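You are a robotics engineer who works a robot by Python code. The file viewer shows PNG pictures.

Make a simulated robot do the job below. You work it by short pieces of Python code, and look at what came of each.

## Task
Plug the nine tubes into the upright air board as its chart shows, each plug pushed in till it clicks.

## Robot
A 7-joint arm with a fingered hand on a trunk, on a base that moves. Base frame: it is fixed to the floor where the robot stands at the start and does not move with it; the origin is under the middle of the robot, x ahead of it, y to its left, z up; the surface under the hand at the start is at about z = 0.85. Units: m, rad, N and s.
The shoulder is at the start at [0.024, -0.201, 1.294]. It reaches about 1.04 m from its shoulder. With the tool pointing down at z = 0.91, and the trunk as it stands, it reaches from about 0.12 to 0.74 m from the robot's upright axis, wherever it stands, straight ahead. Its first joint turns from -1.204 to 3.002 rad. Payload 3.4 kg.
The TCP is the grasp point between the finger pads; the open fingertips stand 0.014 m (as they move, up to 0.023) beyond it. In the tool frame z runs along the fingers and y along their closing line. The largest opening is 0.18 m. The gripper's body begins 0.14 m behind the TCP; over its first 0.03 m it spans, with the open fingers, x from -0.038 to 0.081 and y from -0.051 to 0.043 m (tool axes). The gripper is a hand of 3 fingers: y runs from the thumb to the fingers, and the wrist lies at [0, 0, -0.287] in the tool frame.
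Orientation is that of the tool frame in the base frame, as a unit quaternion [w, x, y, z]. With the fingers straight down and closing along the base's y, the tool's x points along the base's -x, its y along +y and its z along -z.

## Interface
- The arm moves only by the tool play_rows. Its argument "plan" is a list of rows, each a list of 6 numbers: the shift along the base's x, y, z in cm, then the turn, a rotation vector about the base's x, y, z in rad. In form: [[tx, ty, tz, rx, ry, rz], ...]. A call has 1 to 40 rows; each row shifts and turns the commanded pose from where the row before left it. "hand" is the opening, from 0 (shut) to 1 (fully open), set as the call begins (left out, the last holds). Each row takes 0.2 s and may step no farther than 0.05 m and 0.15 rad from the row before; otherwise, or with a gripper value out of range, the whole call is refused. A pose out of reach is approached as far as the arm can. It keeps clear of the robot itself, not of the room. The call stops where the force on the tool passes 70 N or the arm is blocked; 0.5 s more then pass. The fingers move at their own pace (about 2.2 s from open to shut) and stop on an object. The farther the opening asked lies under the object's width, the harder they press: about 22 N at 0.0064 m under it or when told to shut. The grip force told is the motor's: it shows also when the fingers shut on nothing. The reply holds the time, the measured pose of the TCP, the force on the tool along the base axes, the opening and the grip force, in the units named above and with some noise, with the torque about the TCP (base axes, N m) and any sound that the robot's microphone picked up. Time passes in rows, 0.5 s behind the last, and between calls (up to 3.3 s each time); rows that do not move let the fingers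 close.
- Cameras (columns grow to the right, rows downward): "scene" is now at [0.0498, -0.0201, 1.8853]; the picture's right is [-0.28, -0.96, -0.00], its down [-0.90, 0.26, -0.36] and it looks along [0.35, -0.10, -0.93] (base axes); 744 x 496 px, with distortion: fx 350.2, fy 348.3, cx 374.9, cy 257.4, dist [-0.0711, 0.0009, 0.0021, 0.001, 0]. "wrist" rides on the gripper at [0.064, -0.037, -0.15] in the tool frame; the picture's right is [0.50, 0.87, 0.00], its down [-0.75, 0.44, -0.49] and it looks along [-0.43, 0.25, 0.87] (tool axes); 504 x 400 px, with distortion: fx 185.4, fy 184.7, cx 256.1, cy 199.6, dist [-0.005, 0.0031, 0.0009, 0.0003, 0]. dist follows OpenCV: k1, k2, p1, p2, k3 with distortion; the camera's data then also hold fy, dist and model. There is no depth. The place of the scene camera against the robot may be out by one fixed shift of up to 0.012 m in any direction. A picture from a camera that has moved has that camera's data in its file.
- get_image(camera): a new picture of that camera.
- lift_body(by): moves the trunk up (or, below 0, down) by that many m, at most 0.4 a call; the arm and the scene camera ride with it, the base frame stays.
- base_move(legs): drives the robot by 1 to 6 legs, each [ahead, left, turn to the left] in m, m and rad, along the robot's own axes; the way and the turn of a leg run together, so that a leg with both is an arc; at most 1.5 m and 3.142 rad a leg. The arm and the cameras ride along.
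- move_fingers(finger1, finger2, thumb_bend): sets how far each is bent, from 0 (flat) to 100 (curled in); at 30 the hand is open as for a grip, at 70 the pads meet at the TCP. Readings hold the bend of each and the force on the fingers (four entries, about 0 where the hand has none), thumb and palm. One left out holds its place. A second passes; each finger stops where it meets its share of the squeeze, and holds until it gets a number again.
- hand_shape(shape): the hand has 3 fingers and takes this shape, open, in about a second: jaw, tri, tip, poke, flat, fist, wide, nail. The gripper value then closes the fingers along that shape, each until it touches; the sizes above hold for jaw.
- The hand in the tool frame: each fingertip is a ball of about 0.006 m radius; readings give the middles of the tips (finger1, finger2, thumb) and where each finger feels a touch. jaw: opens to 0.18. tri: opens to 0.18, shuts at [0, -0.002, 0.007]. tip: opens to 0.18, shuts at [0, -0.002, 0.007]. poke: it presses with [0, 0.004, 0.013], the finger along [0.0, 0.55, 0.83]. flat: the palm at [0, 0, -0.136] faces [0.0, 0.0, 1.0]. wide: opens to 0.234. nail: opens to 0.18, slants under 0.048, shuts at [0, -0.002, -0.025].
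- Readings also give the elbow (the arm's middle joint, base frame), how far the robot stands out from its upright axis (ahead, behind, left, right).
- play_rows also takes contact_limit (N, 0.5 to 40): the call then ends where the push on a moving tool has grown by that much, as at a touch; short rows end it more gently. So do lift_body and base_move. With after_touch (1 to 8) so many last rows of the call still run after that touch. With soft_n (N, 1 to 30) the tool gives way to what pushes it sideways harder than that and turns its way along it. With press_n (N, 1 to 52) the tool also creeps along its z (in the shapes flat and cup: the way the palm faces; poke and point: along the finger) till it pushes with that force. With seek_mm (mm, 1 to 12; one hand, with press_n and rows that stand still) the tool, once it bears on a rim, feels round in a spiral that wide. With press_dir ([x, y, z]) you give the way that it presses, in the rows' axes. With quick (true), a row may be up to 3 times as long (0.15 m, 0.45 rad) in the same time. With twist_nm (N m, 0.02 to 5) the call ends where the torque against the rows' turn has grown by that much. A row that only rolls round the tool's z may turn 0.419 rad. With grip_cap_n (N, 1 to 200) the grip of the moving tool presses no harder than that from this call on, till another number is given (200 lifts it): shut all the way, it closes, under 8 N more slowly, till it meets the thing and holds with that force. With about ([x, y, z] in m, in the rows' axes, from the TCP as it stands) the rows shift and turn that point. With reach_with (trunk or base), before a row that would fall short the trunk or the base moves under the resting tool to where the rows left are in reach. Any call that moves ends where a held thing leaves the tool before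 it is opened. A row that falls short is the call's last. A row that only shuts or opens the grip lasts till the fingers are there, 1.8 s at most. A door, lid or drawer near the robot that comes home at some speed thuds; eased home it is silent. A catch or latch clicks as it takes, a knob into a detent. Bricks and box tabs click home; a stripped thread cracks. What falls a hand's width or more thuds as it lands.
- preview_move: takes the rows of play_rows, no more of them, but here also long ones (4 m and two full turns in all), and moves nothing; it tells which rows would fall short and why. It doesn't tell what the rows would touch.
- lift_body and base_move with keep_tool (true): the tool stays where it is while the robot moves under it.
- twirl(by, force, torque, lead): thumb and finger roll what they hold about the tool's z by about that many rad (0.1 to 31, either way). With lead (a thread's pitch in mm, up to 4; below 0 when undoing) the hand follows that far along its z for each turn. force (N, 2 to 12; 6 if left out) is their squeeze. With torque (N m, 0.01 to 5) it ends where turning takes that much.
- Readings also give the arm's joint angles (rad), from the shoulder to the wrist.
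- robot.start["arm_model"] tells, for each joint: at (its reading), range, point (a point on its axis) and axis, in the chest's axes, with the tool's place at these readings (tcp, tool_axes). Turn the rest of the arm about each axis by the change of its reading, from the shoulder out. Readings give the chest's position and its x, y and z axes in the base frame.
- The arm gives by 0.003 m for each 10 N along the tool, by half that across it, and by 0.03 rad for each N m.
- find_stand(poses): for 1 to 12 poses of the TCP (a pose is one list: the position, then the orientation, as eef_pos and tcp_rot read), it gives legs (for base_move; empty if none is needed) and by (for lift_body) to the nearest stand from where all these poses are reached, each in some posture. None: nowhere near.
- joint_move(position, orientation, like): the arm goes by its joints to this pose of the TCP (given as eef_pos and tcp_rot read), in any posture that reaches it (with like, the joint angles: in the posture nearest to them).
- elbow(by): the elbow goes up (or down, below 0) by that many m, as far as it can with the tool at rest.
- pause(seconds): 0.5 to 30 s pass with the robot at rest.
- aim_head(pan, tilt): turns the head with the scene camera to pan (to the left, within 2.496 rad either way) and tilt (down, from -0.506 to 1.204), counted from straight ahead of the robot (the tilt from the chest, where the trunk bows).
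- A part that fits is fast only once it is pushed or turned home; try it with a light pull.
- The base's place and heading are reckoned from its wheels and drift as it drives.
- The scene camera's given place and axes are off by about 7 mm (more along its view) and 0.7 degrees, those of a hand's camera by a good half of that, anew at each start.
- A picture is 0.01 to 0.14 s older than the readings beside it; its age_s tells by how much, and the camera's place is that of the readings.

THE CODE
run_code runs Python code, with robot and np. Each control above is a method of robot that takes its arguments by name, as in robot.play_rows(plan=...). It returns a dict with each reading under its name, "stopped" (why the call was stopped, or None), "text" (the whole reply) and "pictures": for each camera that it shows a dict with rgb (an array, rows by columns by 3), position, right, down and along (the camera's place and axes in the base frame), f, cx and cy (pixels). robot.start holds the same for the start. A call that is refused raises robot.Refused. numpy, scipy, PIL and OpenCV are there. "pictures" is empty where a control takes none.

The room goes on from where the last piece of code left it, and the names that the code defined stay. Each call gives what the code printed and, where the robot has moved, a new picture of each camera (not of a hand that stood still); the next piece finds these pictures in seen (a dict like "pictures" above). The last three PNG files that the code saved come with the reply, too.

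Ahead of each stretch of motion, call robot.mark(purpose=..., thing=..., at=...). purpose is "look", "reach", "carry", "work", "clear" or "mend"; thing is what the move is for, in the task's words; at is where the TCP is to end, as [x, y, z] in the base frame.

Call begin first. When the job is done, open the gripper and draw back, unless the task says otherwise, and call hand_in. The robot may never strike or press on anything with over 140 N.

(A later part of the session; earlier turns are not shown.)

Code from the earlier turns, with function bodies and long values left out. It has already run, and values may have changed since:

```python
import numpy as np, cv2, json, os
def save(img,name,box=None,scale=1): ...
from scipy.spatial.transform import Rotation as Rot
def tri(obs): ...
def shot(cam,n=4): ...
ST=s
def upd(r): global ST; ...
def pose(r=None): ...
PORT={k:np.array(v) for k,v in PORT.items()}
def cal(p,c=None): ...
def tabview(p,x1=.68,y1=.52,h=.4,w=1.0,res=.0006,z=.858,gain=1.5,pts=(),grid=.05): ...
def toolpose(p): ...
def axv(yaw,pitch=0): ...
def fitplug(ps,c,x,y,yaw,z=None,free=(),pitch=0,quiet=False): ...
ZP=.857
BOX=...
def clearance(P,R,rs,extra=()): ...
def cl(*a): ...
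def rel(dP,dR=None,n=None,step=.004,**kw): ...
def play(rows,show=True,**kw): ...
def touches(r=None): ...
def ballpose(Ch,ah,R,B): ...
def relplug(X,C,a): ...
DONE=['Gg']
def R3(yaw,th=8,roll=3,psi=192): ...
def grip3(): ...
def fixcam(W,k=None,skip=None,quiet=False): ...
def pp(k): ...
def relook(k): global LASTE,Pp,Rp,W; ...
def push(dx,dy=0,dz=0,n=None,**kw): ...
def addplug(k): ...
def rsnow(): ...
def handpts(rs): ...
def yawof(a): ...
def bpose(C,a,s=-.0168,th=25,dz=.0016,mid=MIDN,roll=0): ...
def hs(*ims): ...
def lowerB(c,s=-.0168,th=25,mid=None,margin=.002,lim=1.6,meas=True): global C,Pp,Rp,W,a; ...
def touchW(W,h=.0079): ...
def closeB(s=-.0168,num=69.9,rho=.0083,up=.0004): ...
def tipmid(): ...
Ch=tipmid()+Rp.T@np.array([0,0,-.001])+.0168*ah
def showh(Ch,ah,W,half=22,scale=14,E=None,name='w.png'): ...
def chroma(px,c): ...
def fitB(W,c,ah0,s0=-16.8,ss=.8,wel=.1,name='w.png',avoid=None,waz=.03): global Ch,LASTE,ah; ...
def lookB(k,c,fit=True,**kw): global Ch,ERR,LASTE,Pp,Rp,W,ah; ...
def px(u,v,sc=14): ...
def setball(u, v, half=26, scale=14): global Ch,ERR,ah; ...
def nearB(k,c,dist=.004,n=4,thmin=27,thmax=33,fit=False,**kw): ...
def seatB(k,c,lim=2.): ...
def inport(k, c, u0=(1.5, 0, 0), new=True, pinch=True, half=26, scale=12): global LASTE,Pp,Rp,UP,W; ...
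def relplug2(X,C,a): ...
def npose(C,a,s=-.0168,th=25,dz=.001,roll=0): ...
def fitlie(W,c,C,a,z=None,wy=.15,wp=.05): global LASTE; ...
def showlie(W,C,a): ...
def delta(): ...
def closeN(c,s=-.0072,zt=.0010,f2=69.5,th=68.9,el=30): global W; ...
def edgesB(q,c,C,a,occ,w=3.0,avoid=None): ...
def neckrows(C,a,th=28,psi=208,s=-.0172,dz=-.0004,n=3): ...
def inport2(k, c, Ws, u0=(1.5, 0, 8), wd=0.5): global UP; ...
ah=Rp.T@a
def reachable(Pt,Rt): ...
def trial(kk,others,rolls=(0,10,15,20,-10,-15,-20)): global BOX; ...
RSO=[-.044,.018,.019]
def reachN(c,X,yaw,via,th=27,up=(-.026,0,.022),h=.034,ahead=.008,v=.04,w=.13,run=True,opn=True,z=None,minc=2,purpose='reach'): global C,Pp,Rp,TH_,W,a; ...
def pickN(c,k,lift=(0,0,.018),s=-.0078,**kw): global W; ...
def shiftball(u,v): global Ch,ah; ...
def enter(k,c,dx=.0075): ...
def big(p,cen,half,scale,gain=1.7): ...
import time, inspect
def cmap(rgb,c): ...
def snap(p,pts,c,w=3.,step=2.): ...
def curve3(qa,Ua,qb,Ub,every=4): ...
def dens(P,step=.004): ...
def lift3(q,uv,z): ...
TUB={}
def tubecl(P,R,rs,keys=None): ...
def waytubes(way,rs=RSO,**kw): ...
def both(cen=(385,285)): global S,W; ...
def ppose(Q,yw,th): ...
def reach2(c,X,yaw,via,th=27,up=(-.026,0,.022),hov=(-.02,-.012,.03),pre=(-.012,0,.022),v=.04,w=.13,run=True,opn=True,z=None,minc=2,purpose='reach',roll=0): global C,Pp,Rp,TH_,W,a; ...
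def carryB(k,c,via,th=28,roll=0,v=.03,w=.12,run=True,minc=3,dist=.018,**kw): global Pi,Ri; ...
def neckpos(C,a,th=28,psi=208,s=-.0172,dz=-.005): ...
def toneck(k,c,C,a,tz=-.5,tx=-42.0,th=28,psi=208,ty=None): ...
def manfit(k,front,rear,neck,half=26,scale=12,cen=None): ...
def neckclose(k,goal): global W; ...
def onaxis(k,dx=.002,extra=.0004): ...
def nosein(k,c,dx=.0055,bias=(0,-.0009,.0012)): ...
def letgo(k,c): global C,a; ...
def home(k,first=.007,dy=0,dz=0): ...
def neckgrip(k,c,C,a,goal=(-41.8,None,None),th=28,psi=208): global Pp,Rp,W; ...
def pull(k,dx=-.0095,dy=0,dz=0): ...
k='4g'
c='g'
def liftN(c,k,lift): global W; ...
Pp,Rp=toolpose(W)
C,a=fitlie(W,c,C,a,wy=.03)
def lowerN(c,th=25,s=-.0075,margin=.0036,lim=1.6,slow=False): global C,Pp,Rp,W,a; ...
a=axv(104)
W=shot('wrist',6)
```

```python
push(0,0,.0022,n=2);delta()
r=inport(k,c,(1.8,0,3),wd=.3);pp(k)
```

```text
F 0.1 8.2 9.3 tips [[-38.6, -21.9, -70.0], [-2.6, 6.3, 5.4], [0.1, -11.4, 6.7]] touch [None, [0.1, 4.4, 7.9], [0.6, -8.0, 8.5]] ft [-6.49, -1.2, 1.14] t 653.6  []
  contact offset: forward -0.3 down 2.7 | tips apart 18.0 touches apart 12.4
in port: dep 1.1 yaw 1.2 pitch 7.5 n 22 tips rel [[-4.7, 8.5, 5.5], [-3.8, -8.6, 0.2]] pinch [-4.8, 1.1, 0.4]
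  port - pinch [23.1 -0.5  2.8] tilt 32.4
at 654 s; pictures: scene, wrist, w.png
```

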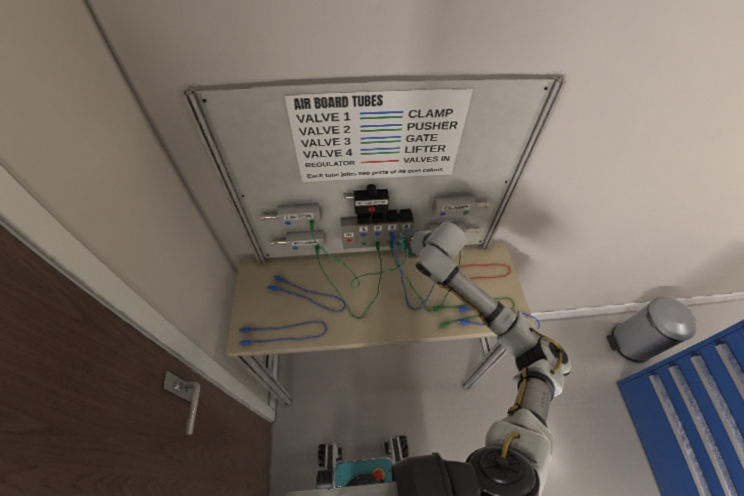

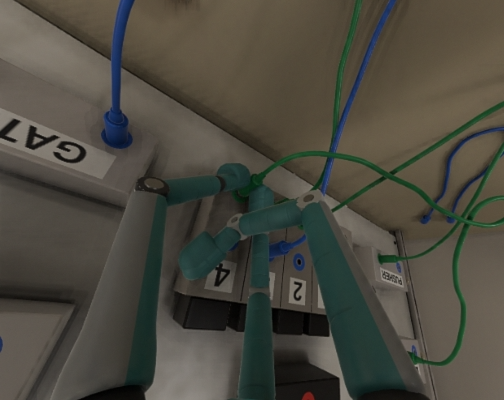

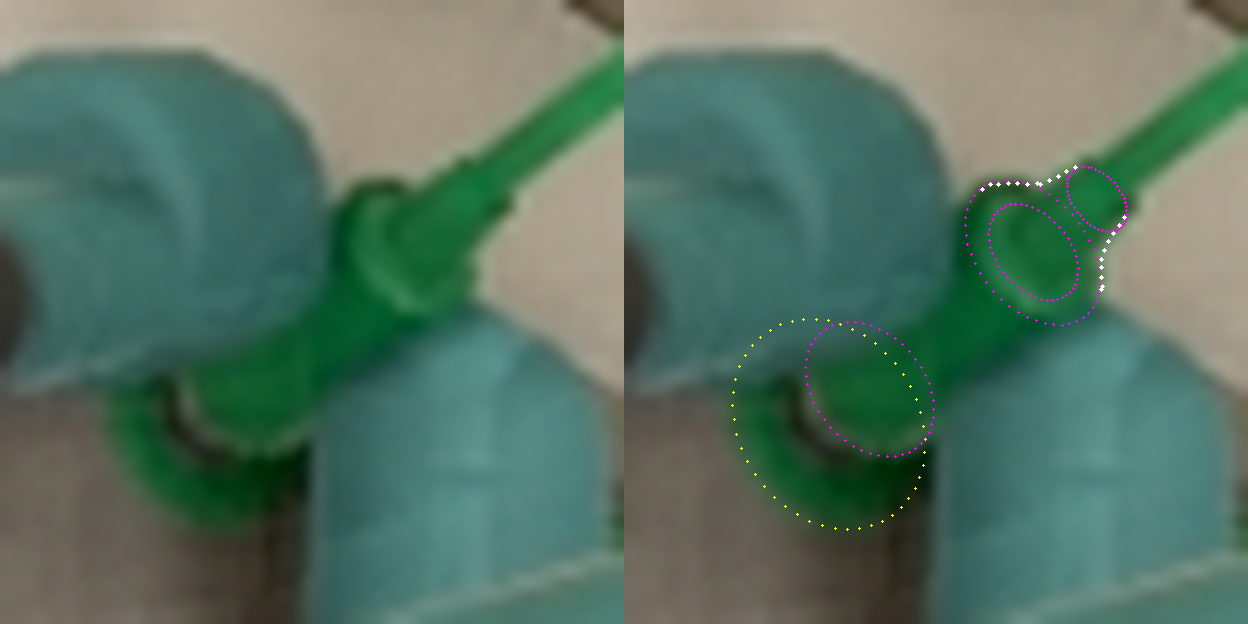

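```python
letgo(k,c)
```

```text
F 0.0 0.0 0.0 tips [[-38.6, -21.9, -70.0], [-12.2, 8.4, 6.8], [-0.1, -16.0, 7.4]] touch [None, None, None] ft [-1.79, -0.15, 0.33] t 654.6  []
in port: dep 2.4 yaw -1.6 pitch 5.2 n 42 tips rel [[4.8, 12.4, 8.6], [-0.3, -12.3, -1.7]] 
tool-port [-24.7   2.1   4.7] neck [-41.8   1.2   1.6]
at 655 s; pictures: scene, wrist, w.png
```

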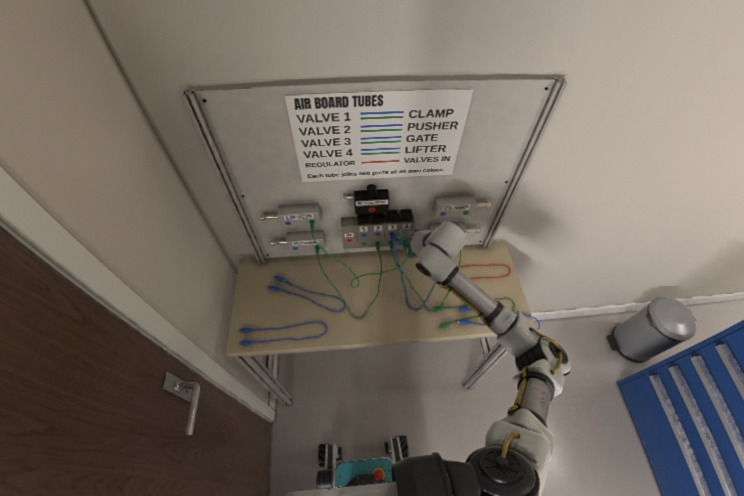

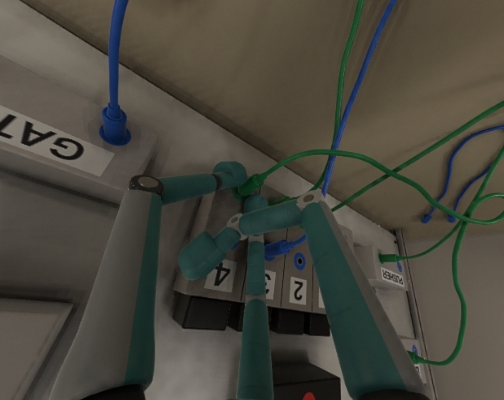

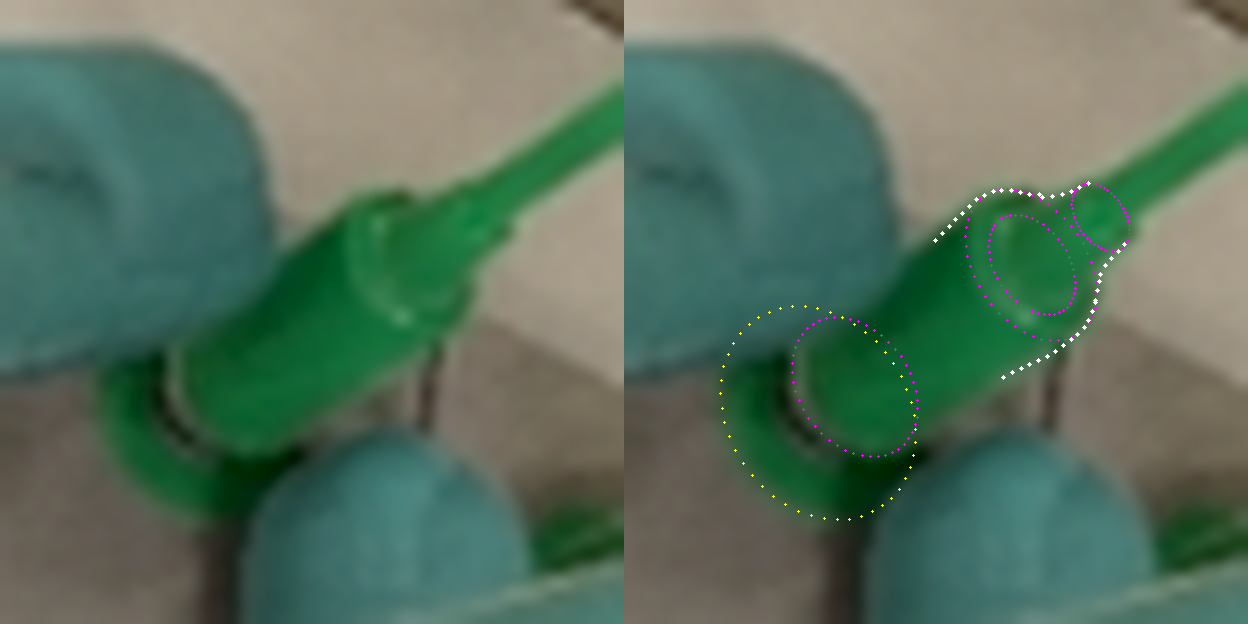

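```python
MN=np.array([-.0039,-.0022,.008])
def neckgrip(k,c,C,a,N=None,th=28,psi=208,roll=0,close=True):
    global W,Pp,Rp
    n0=(C-.0172*a-PORT[k])*1e3
    N=np.array([-34.1,n0[1]+.3,np.clip(n0[2]-1.6,-6.1,-4.6)]) if N is None else np.array(N,float)
    Rt=R3(0,th,roll,psi);Mw=Pp+Rp@MN;dM=PORT[k]+N/1e3+[-.0003,0,.0003]-Mw;dR=Rot.from_matrix(Rt@Rp.T).as_rotvec();f=np.array(ST['fingertips'])[1:]
    print('  neck',n0.round(1),'goal',N.round(1),'move',(dM*1e3).round(1),np.rad2deg(dR).round(1),cl(PORT[k]+N/1e3-Rt@MN,Rt,rsnow()))
    rows=[];P_,R_,M_=Pp.copy(),Rp.copy(),Mw.copy()
    for wv,wr in [([.45,.35,.15],.3),([.4,.4,.45],.4),([.15,.25,.4],.3)]:
        R2=Rot.from_rotvec(dR*wr).as_matrix()@R_;M_=M_+dM*wv;P2=M_-R2@MN
        rows+=rel(P2-P_,dR*wr,n=int(np.linalg.norm(dR*wr)/.14)+1);P_,R_=P2,R2;print('    tips',relplug(P_+f@R_.T,C,a).tolist())
    if close is None: return
    play(rows+[[0]*6],show=False);grip3()
    W=fixcam(shot('wrist',6),k,quiet=True);Pp,Rp=toolpose(W);dP=PORT[k]+N/1e3-(Pp+Rp@MN);print('  off',(dP*1e3).round(1))
    if not close: relook(k);return
    if abs(dP[0])>.0012 or abs(dP[1])>.0013 or abs(dP[2])>.0009: print('  shift');play(rel(dP*.8,n=1),show=False)
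    upd(robot.move_fingers(finger2=70.1,thumb_bend=70.1));grip3();relook(k);print('tool-port',((Pp-PORT[k])*1e3).round(1))
    t=touches();F=ST['finger forces']
    return t[1] is not None and t[2] is not None and min(F[1],F[4])>4.5 and 6.3<(t[1][2]+t[2][2])*500<9.4
neckgrip(k,c,C,a,N=(-34.3,1.5,-4.9),psi=204,roll=16,close=None)
```

```text
neck [-34.1   1.   -3.3] goal [-34.3   1.5  -4.9] move [-17.9  -0.6  -4.7] [-4.9  1.8 10. ] t3b 6.7 #30
    tips [[-3.8, 12.3, 8.4], [-7.6, -12.8, -1.4]]
    tips [[-11.9, 12.3, 6.6], [-14.0, -13.3, -2.5]]
    tips [[-15.3, 12.3, 4.7], [-16.1, -13.5, -3.8]]
at 655 s; pictures: none, as the robot has not moved
```

```python
ok=neckgrip(k,c,C,a,N=(-34.3,1.5,-4.9),psi=206,roll=16);print(ok)
if ok: v=onaxis(k)
```

```text
neck [-34.1   1.   -3.3] goal [-34.3   1.5  -4.9] move [-17.9  -0.6  -4.7] [-5.9  1.4 11.6] t3b 5.8 #30
    tips [[-4.0, 12.4, 8.4], [-7.5, -12.9, -1.3]]
    tips [[-12.2, 12.4, 6.5], [-13.6, -13.3, -2.3]]
    tips [[-15.7, 12.5, 4.5], [-15.6, -13.5, -3.6]]
  F 0.1 0.0 0.0 tips [[-38.6, -21.9, -70.0], [-13.0, 7.5, 7.4], [0.0, -15.3, 7.3]] touch [None, None, None] ft [0.0, -0.5, -0.8] t 655.8  []
  off [ 1.  -0.4 -0.4]
  F 0.0 6.6 5.6 tips [[-38.6, -21.9, -70.0], [-6.5, 5.4, 8.5], [-1.0, -7.0, 8.7]] touch [None, [-6.0, 1.9, 9.2], [-1.8, -2.8, 8.0]] ft [0.52, -0.02, 0.4] t 656.9  []
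  port - pinch [35.1 -3.7  4.7] tilt 28.2
tool-port [-42.4   0.9   0.6]
True
  F 0.1 7.8 6.5 tips [[-38.6, -21.9, -70.0], [-6.9, 6.4, 7.7], [-0.2, -5.8, 7.6]] touch [None, [-4.6, 2.9, 9.3], [-2.5, -1.9, 7.3]] ft [-2.84, 0.04, 0.21] t 658.0  []
  port - pinch [35.1 -0.8 -0.2] tilt 28.1
tool-port [-41.6  -2.8   5.4]
at 658 s; pictures: scene, wrist, w.png
```

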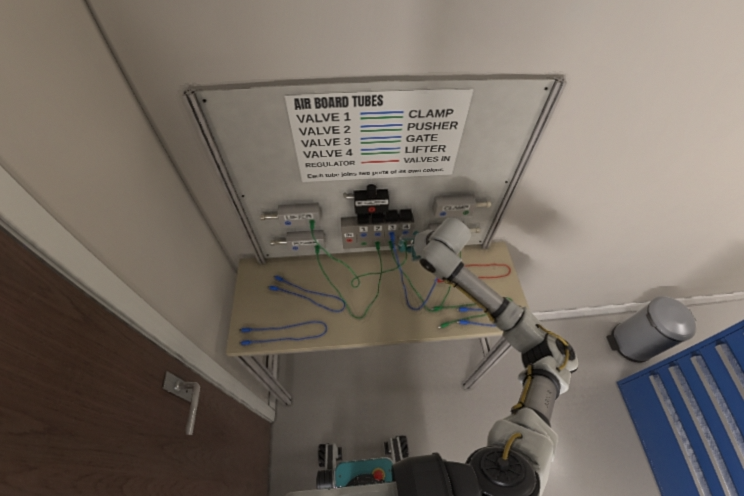

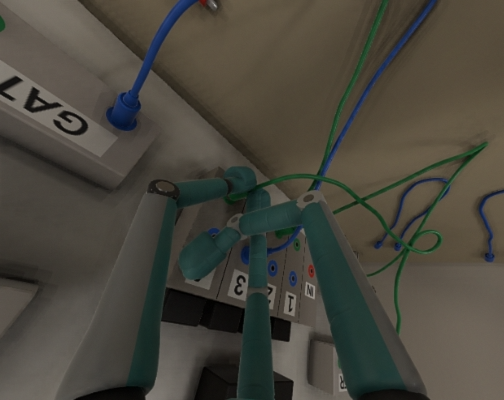

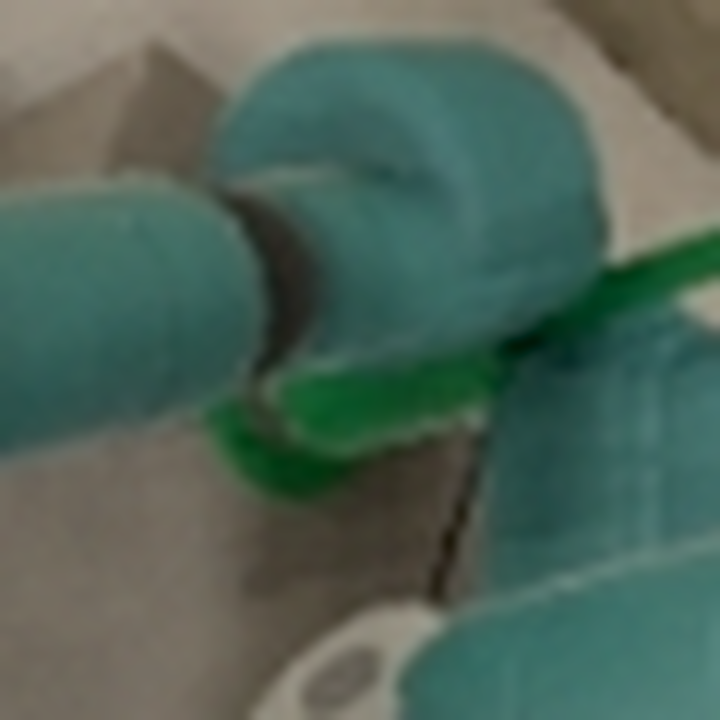

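```python
h=home(k,.007,.0005,.0002)
```

```text
F 0.1 9.1 8.9 tips [[-38.6, -21.9, -70.0], [-3.4, 4.0, 7.7], [0.3, -8.6, 8.6]] touch [None, [-5.7, 0.3, 11.0], [-2.2, -6.4, 9.9]] ft [-9.72, 0.05, 0.36] t 659.6  []
  port - pinch [29.1  1.5  2.3] tilt 27.7
tool-port [-38.3  -2.4   4.7] False
at 660 s; pictures: scene, wrist, w.png
```

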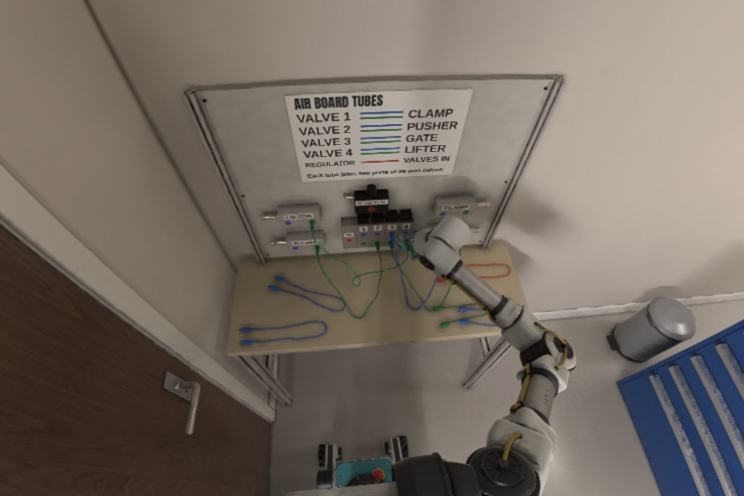

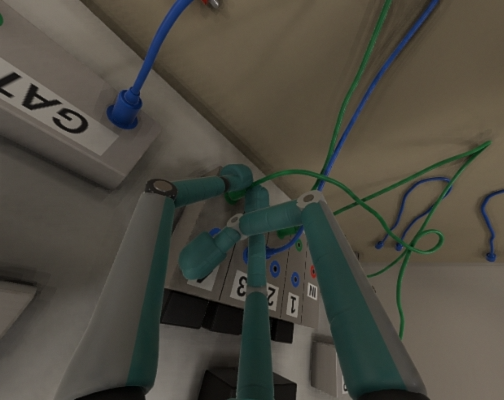

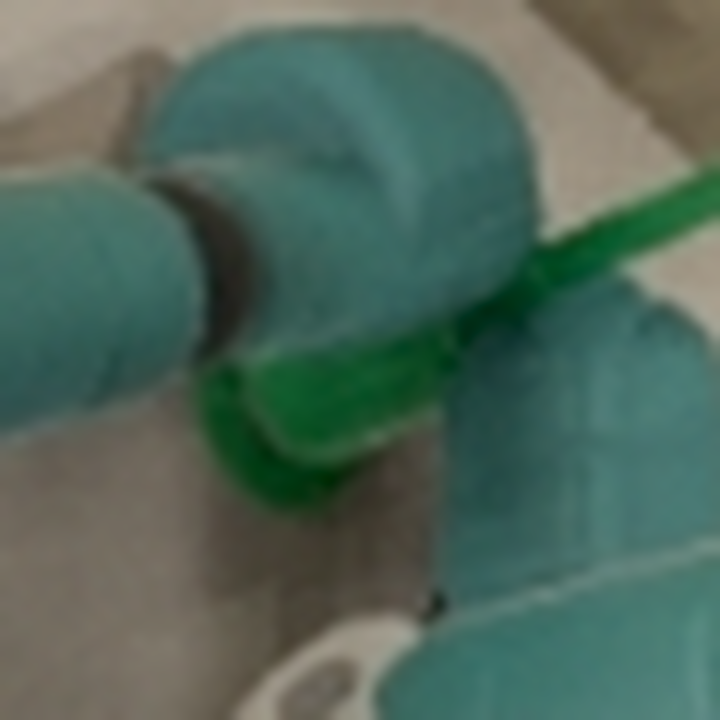

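```python
h=push(.0022,.002,.0016,n=2);v=relook(k);print('tool-port',((Pp-PORT[k])*1e3).round(1),h)
```

```text
['heard: snap']
  F 0.1 7.5 8.4 tips [[-38.6, -21.9, -70.0], [-4.8, 3.1, 7.0], [0.3, -8.6, 8.6]] touch [None, [-5.4, 0.7, 9.4], [-2.6, -6.2, 9.0]] ft [-9.74, -0.53, -0.62] t 660.4  ['heard: snap']
  port - pinch [26.8 -0.   0.1] tilt 27.6
tool-port [-35.3  -0.9   5.8] True
at 660 s; pictures: scene, wrist, w.png
```

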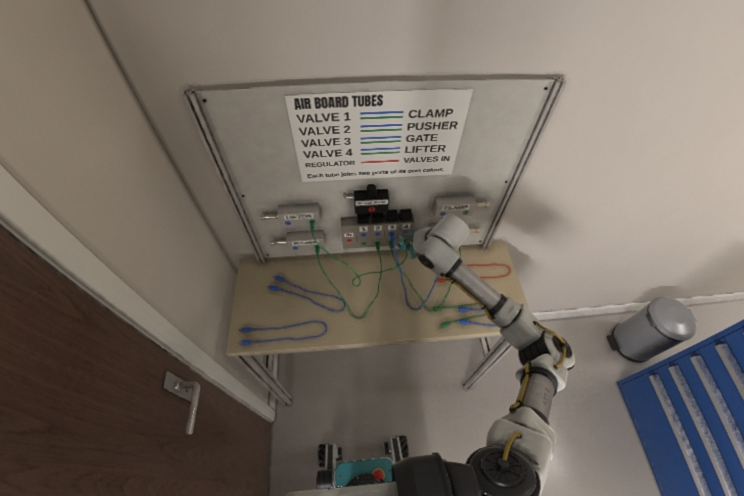

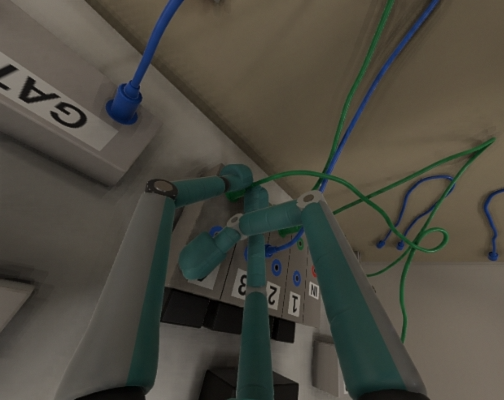

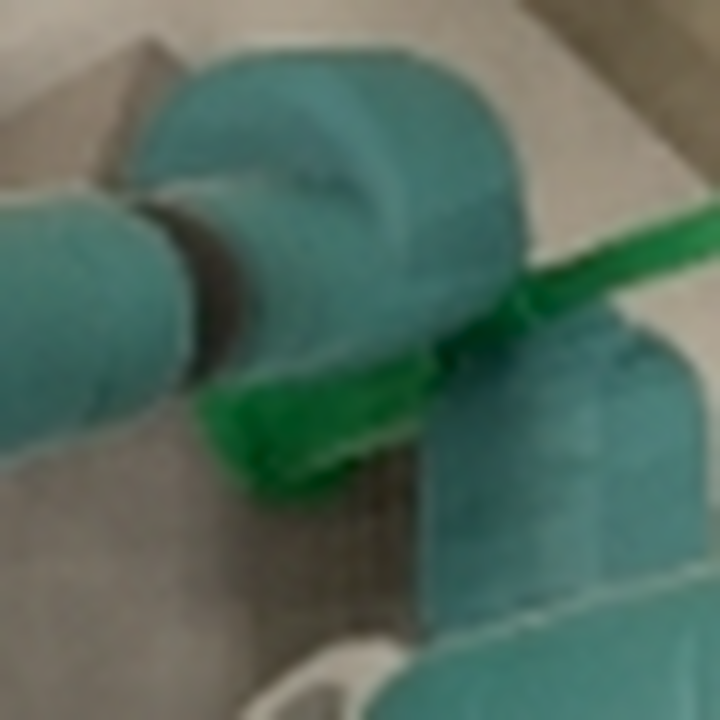

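```python
pull(k,-.0095,-.0008,-.0008)
S=shot('scene',8);qS=cal(S)
LBb=fitplug([S],'b',.552,.367,68);LBf=fitplug([S],'b',.511,.38,74);FBb=fitplug([S],'b',.367,.46,92);FBf=fitplug([S],'b',.323,.457,92)
save(tabview(qS,x1=.66,y1=.52,h=.38,w=.7,res=.0004,gain=1.6,grid=.02),'t.png')
```

```text
F 0.0 1.2 1.1 tips [[-38.6, -21.9, -70.0], [-6.2, 7.9, 8.1], [-0.2, -4.5, 5.9]] touch [None, [-7.4, 3.3, 8.6], [-3.5, -0.7, 9.3]] ft [1.88, -0.61, -0.36] t 661.9  []
[1.8, -1.1, -0.5]
  port - pinch [32.2 -2.7 -1.2] tilt 28.1
[-40.2  -2.3   5.9]
plug {'x': 550.2, 'y': 366.6, 'yaw': 58.3} rms 0.054 129
plug {'x': 513.0, 'y': 382.2, 'yaw': 74.4} rms 0.062 135
plug {'x': 366.1, 'y': 461.9, 'yaw': 88.7} rms 0.061 152
plug {'x': 323.1, 'y': 457.2, 'yaw': 92.9} rms 0.064 154
at 662 s; pictures: scene, wrist, w.png, t.png
```

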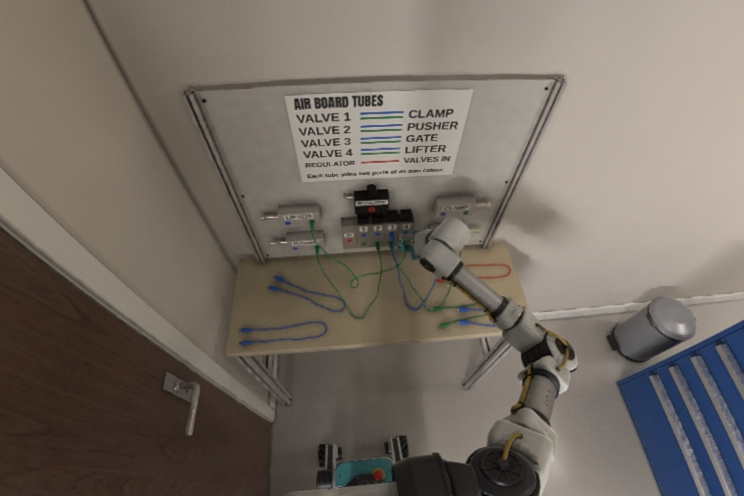

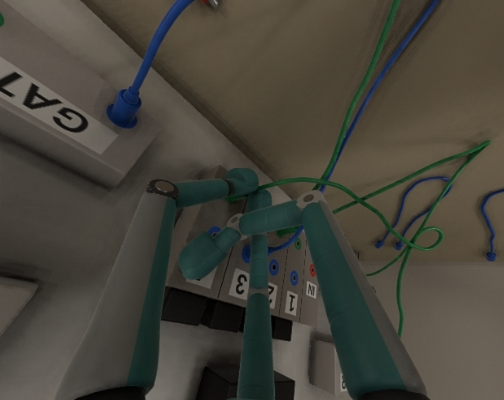

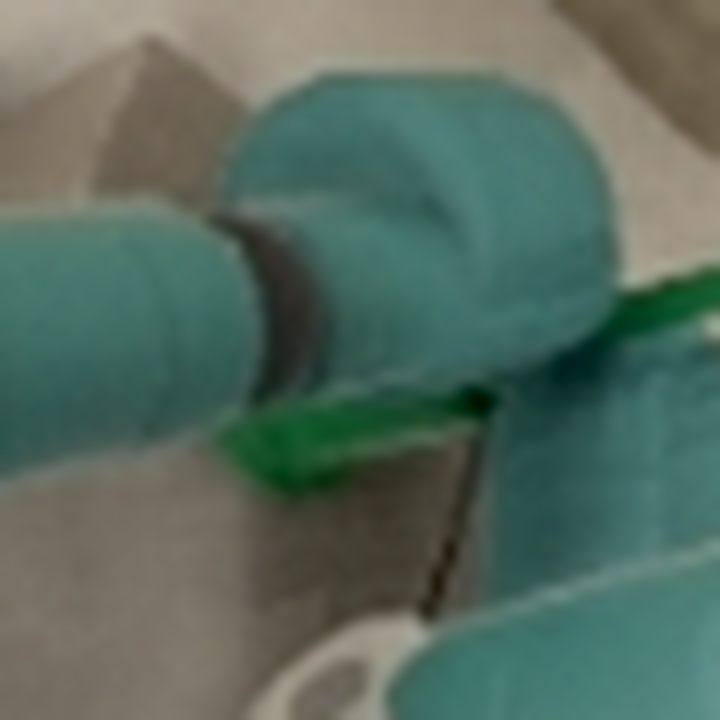

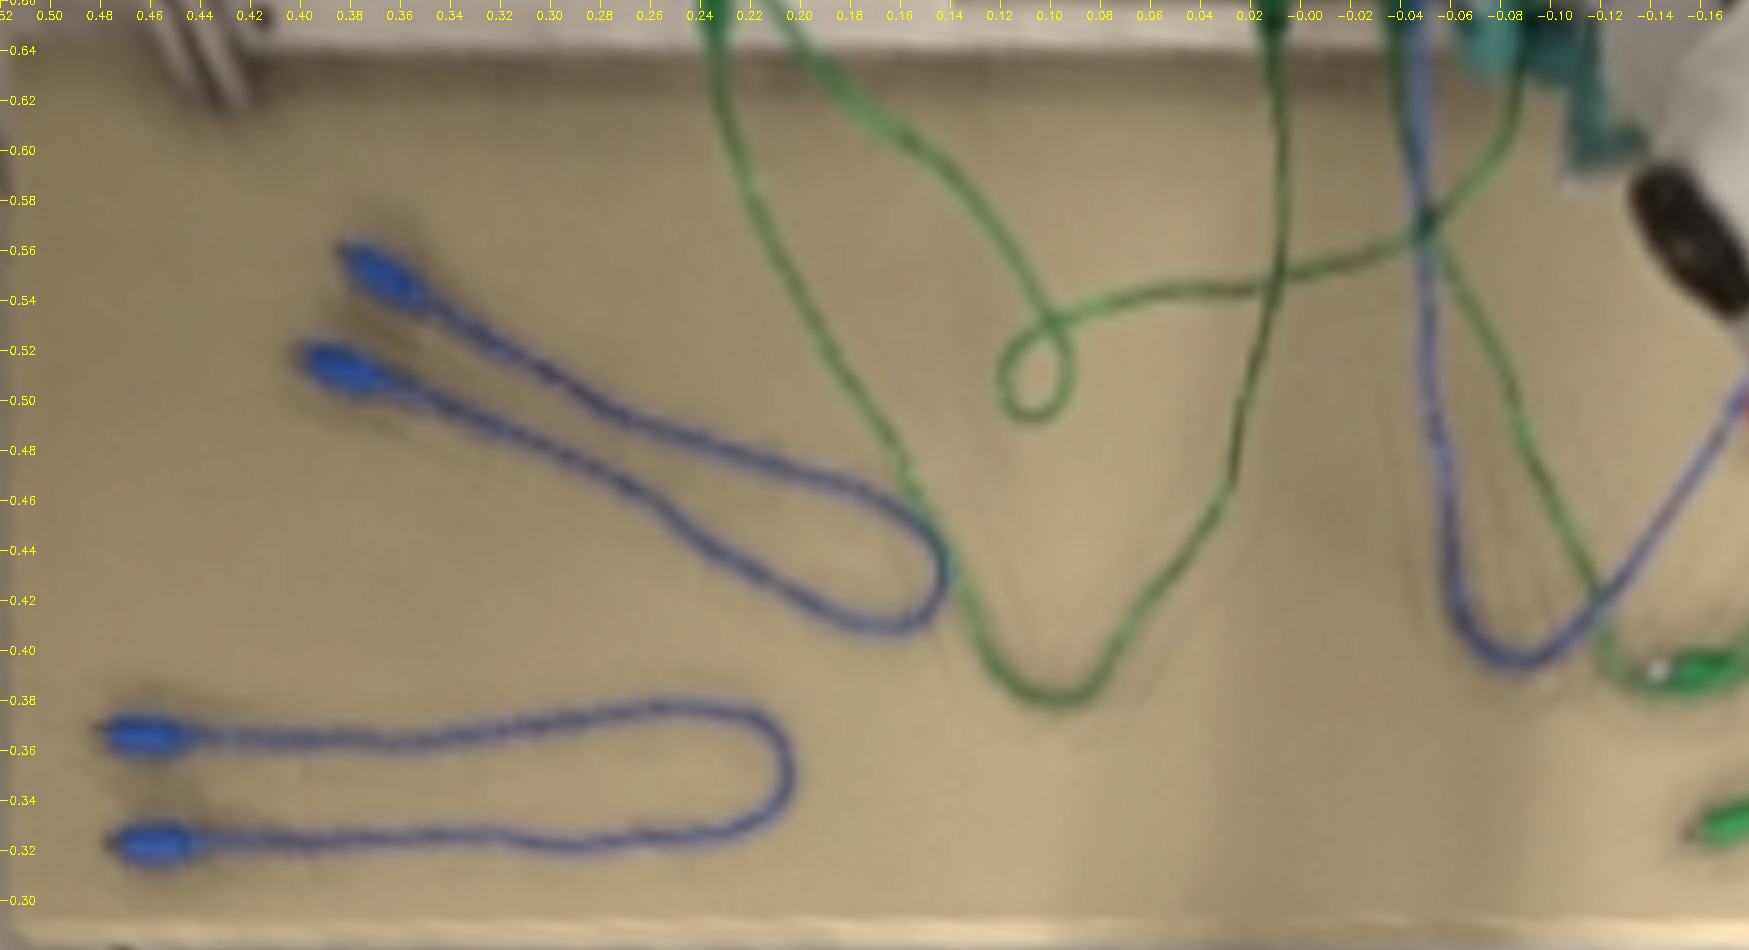

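```python
DONE.append(k);addplug(k)
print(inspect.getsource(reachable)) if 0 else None
def canreach(P1,R1,via=None):
    P,R=pose();rows=[]
    for Pn,Rn in ([via] if via else [])+[(P1,R1)]:
        dR=Rot.from_matrix(Rn@R.T).as_rotvec();rows+=rel(Pn-P,dR,n=8);P,R=Pn,Rn
    t=robot.preview_move(plan=rows)['text'].split('\nfingertips')[0];return t
for nm,X,yw in (('RGb',(.391,-.162),90),('RGf',(.332,-.175),106),('RBb',(.381,-.247),88),('RBf',(.336,-.24),85),('red',(.46,-.33),90),('red',(.46,-.33),60),('LBf',(.513,.382),74),('LBb',(.55,.367),58)):
    for th in (15,27):
        P_,R_=npose(np.array([*X,ZP]),axv(yw),s=-.007,th=th)
        print(nm,yw,th,cl(P_,R_,RSO),{k_:v_ for k_,v_ in tubecl(P_,R_,RSO).items() if v_[0]<10},canreach(P_,R_)[:260])
```

```text
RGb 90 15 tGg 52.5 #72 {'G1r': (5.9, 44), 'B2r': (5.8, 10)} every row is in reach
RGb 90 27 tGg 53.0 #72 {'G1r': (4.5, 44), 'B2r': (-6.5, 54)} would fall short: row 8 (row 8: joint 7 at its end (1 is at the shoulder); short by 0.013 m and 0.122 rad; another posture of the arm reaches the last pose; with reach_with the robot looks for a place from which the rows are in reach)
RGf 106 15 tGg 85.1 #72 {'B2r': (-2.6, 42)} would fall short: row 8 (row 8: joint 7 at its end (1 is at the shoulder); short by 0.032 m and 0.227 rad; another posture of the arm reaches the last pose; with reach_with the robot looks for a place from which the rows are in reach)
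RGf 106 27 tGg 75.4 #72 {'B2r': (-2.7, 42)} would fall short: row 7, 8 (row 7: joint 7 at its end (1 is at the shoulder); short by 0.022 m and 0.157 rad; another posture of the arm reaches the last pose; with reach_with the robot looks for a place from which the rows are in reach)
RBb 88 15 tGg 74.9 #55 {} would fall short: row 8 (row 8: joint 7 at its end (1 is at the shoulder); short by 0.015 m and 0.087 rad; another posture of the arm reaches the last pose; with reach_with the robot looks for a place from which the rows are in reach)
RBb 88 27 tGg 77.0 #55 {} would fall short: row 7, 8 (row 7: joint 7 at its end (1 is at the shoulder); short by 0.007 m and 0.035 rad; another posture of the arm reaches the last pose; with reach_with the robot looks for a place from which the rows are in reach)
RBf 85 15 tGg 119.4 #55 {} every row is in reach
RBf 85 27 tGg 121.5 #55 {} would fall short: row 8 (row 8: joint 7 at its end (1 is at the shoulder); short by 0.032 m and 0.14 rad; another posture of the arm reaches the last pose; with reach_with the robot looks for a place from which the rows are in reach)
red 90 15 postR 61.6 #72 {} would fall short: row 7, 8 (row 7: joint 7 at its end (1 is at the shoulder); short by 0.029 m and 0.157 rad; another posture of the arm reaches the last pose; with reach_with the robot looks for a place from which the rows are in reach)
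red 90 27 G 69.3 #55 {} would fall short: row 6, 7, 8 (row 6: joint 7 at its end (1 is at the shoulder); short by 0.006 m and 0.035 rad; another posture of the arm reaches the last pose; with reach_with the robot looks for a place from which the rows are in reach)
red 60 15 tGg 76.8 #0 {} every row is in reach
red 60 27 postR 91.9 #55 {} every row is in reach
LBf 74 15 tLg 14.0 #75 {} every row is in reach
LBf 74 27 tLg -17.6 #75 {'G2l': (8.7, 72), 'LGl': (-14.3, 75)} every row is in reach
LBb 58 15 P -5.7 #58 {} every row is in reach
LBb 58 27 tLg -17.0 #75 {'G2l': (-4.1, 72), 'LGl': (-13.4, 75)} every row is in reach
at 662 s; pictures: scene, wrist
```

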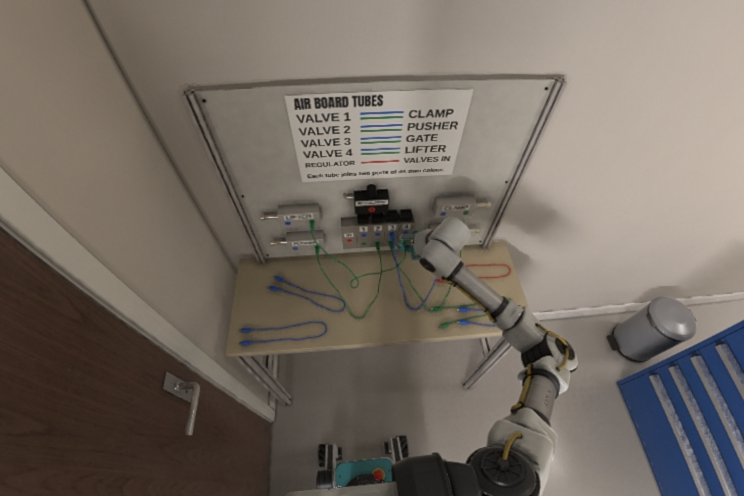

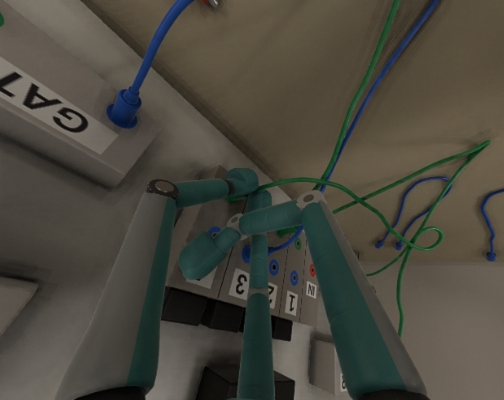

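```python
q=cal(W)
lw=snap(W,[(275,183),(300,178),(325,181),(350,193),(372,213),(392,236),(410,248),(430,249)],'g')
ls=snap(S,[(407,250),(405,262),(396,269),(384,272),(372,273),(362,275),(355,277),(352,282),(355,286)],'g',w=2,step=1)
print(curve3(q,lw,qS,ls,every=6).round(0)[:,2:])
print(tri([(q,np.array([446,238.])),(qS,np.array([356.5,286.]))]),tri([(q,np.array([410,248.])),(qS,np.array([358,276.]))]),tri([(q,np.array([398,300.])),(qS,np.array([338,260.]))]))
for th in (18,21,24):
    for (ah_,l_,h) in ((-.007,0,0),(-.02,-.012,.03),(.008,0,.034)):
        P_,R_=npose(LBf[0]+l_*np.cross([0,0,1],LBf[1]),LBf[1],s=ah_,th=th,dz=h+.001);print(th,ah_,h,[(n_,v_) for n_,v_ in clearance(P_,R_,RSO)],tubecl(P_,R_,RSO,('G2l',)))
```

```text
[[533. -64. 975.   0.   3.]
 [523. -61. 974.   0.   3.]
 [514. -58. 973.   0.   3.]
 [506. -53. 973.   0.   4.]
 [501. -43. 968.   0.   6.]
 [496. -33. 968.   0.   7.]
 [492. -17. 963.   0.  31.]
 [494.  12. 952.   0.  63.]
 [493.  43. 943.   0.  54.]
 [494.  90. 926.   0.  47.]
 [485.  84. 944.   0.  40.]
 [477.  67. 966.   0.  44.]
 [469.  52. 982.   0.  40.]
 [464.  53. 991.   0.  36.]
 [460. 107. 971.   0.   4.]
 [449. 115. 969.   0.   1.]]
(array([0.4356, 0.0982, 0.9665]), [array([-1.1,  0.7]), array([0.1, 0.4])]) (array([0.4652, 0.0917, 0.9779]), [array([-0.2,  0.1]), array([0. , 0.1])]) (array([0.4956, 0.1491, 1.0234]), [array([-2.5,  1.3]), array([0. , 1.1])])
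18 -0.007 0 [('tLg', (np.float64(2.4), 75)), ('P', (np.float64(21.0), 57))] {'G2l': (34.1, 72)}
18 -0.02 0.03 [('P', (np.float64(5.9), 55)), ('tLg', (np.float64(6.6), 75))] {'G2l': (44.8, 72)}
18 0.008 0.034 [('P', (np.float64(10.1), 55)), ('tLg', (np.float64(29.5), 75))] {'G2l': (66.3, 72)}
21 -0.007 0 [('tLg', (np.float64(-7.4), 75)), ('tPg', (np.float64(16.2), 72))] {'G2l': (25.5, 72)}
21 -0.02 0.03 [('tLg', (np.float64(-2.3), 75)), ('P', (np.float64(7.0), 55))] {'G2l': (37.0, 72)}
21 0.008 0.034 [('P', (np.float64(11.1), 55)), ('tLg', (np.float64(18.1), 75))] {'G2l': (57.7, 72)}
24 -0.007 0 [('tLg', (np.float64(-14.8), 75)), ('tPg', (np.float64(7.3), 72))] {'G2l': (17.1, 72)}
24 -0.02 0.03 [('tLg', (np.float64(-9.0), 75)), ('P', (np.float64(8.2), 55))] {'G2l': (29.3, 72)}
24 0.008 0.034 [('tLg', (np.float64(7.8), 75)), ('P', (np.float64(12.2), 55))] {'G2l': (49.1, 72)}
at 662 s; pictures: none, as the robot has not moved
```

```python
TUB['LGl']=dens([(.556,.219,1.105),(.53,.212,1.095),(.51,.185,1.06),(.495,.149,1.023),(.465,.095,.985),(.436,.098,.967),(.449,.115,.969),(.468,.09,.975),(.48,.03,.972),(.496,-.033,.97),(.514,-.058,.973),(.556,-.069,.975)])
BOX['tLg']=([.535,.208,1.092],[.557,.228,1.108])
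k='Pb';c='b'
reach2(c,LBf[0][:2],74.4,[((.45,-.05,1.05),.12),((.41,.14,1.05),.45),((.42,.33,.99),.85)],th=21,hov=(.006,0,.032),pre=(-.004,.03,.025),v=.045,up=(-.024,-.004,.022))
```

```text
way: 19 rows, least clearance P 11.6 #55 at row 18 | every row is in reach
  tubes {'B2l': (18.9, 27, 0), 'LGl': (11.2, 21, 0)}
  at hover P 11.6 #55 at pick tLg 2.0 #75 {'LGl': (11.0, 75)}
  F 0.1 0.0 0.0 tips [[-38.6, -21.9, -70.0], [-15.2, 9.4, 7.4], [-0.1, -21.1, 9.1]] touch [None, None, None] ft [0.49, -0.1, -0.23] t 662.8  []
  F 0.0 0.0 0.0 tips [[-38.6, -21.9, -70.0], [-15.2, 9.4, 7.4], [-0.1, -19.8, 8.9]] touch [None, None, None] ft [0.0, -0.9, 0.3] t 667.6  []
[1.222, -0.166, -1.319, 0.955, 1.183, -1.248, -2.286]
lying [516.1 383.   72.2] n 93 rms 0.20
at 668 s; pictures: scene, wrist, w.png
```

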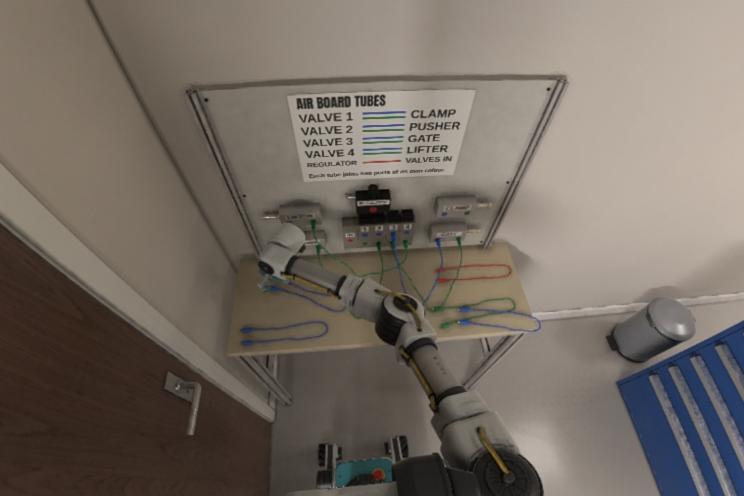

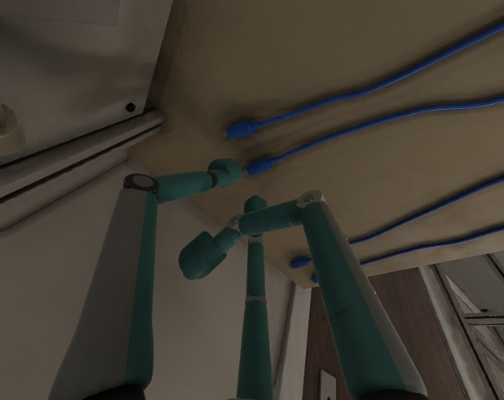

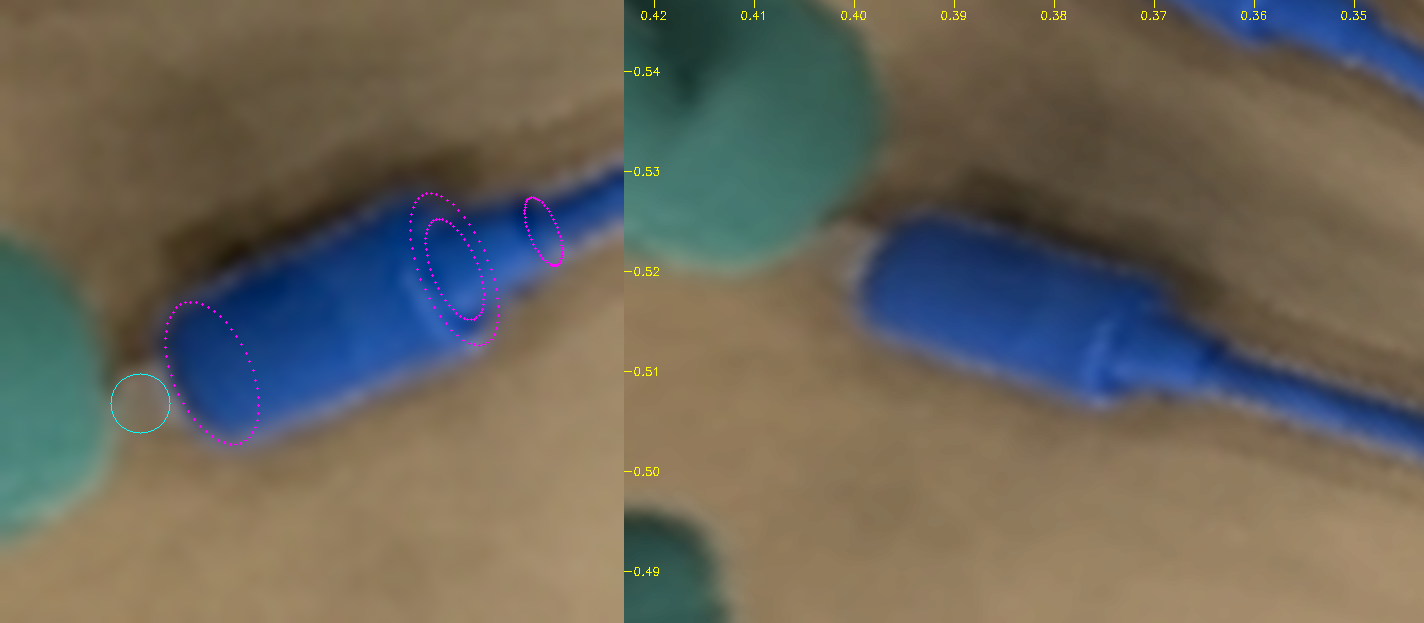

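```python
pickN(c,k,lift=(-.012,.002,.017))
```

```text
move [  0.4 -11.3 -28.9] [ 0.1  0.1 -2.3] tLg 4.4 #75
  F 0.0 1.3 0.4 tips [[-38.6, -21.9, -70.0], [-16.3, 9.0, 8.1], [-0.1, -19.6, 7.4]] touch [None, [-15.1, 12.3, 14.9], [4.2, -22.0, 15.8]] ft [-0.3, 0.0, 1.7] t 671.2 stopped in row 9: the force on the tool changed by as much as was asked; the commanded pose now lies on the row's line, as far along as the tool got []
  tip heights (eef) [93.1  8.1  8.1]
  touch z corr 1.3
lying [516.4 383.4  71.8] n 68 rms 0.41
  tips rel plug [[-4.7, 15.0, 0.9], [-6.1, -17.8, 1.0]] closed mid [-8.8, -1.4, -0.6]
  shift [-1.   1.4  2. ]
  F 0.0 8.8 7.3 tips [[-38.6, -21.9, -70.0], [-8.5, 2.6, 7.6], [-0.4, -16.5, 5.9]] touch [None, [-6.7, -0.2, 9.1], [-1.4, -11.9, 6.7]] ft [0.73, 0.25, 2.98] t 673.3  []
  tip heights (eef) [93.5  7.5  9.5]
[100.0, 69.0, 65.0]
inhand az 207.8 el 21.3 pinch at [-6.9  0.8  0.2] ball [-25.6 -18.3  17.8] n 44 rms 0.21
  contact offset: forward -0.3 down 1.4 | tips apart 20.8 touches apart 13.1
  F 0.1 7.6 7.7 tips [[-38.6, -21.9, -70.0], [-7.9, 1.9, 7.6], [-0.8, -16.1, 7.3]] touch [None, [-6.0, -1.6, 7.3], [-1.0, -12.1, 6.4]] ft [0.4, 0.2, -0.6] t 674.4  []
inhand az 204.3 el 21.6 pinch at [-6.5  1.   0.2] ball [-25.3 -17.8  16.7] n 43 rms 0.20
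  contact offset: forward -1.0 down -0.2 | tips apart 19.4 touches apart 11.7
at 674 s; pictures: scene, wrist, w.png
```

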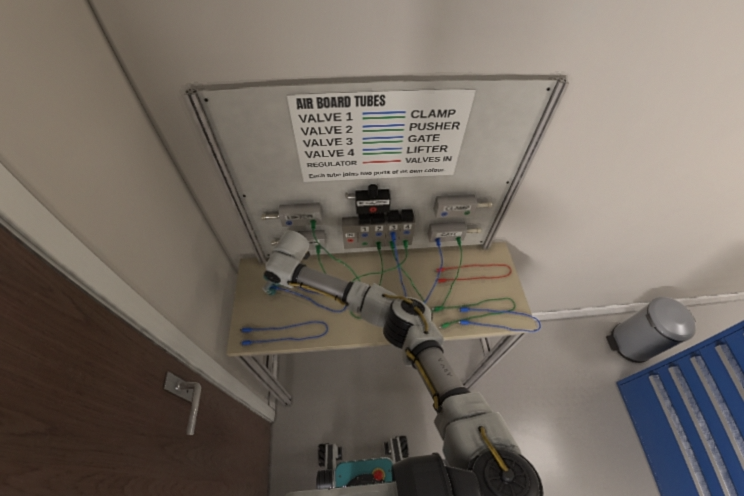

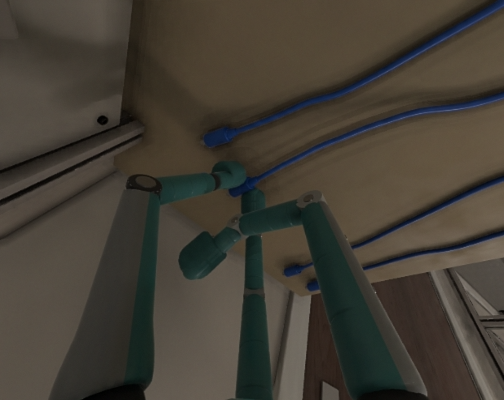

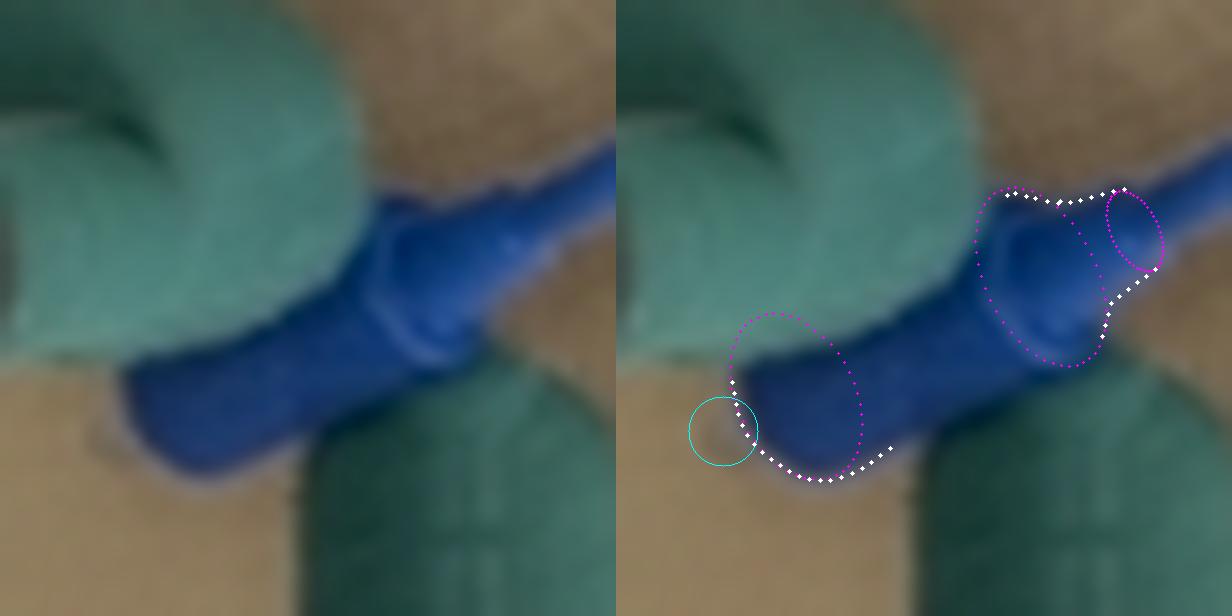

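```python
for th in (22,28):
  for roll in (0,-8,-14):
    R_=R3(0,th,roll,204);o=[]
    for dx in (-.035,-.012,0,.008):
        P_=ballpose(Ch,ah,R_,PORT[k]+[dx,0,0]);o+=[cl(P_,R_,rsnow()),tubecl(P_,R_,rsnow(),('LGl',))['LGl']]
    print(th,roll,o)
```

```text
22 0 ['tLg 26.5 #58', (31.6, 57), 'tLg 14.5 #59', (26.1, 59), 'tLg 12.3 #59', (24.3, 59), 'P 9.0 #42', (23.8, 59)]
22 -8 ['tLg 31.3 #57', (39.8, 55), 'tLg 24.8 #58', (37.2, 58), 'P 17.0 #42', (36.1, 58), 'P 9.0 #42', (35.8, 58)]
22 -14 ['tLg 35.5 #55', (45.6, 55), 'P 28.8 #31', (44.4, 57), 'P 16.8 #31', (44.0, 57), 'P 8.9 #31', (44.0, 57)]
28 0 ['tLg 36.4 #57', (36.4, 57), 'tLg 22.2 #58', (30.8, 58), 'tLg 16.7 #59', (28.3, 59), 'P 8.9 #42', (27.4, 59)]
28 -8 ['tLg 38.3 #55', (42.7, 55), 'tLg 28.7 #57', (39.8, 57), 'P 16.9 #42', (38.7, 58), 'P 8.9 #42', (38.3, 58)]
28 -14 ['tLg 40.6 #55', (48.2, 55), 'P 28.9 #42', (46.3, 55), 'P 16.9 #42', (45.7, 57), 'P 8.9 #42', (45.7, 57)]
at 674 s; pictures: none, as the robot has not moved
```

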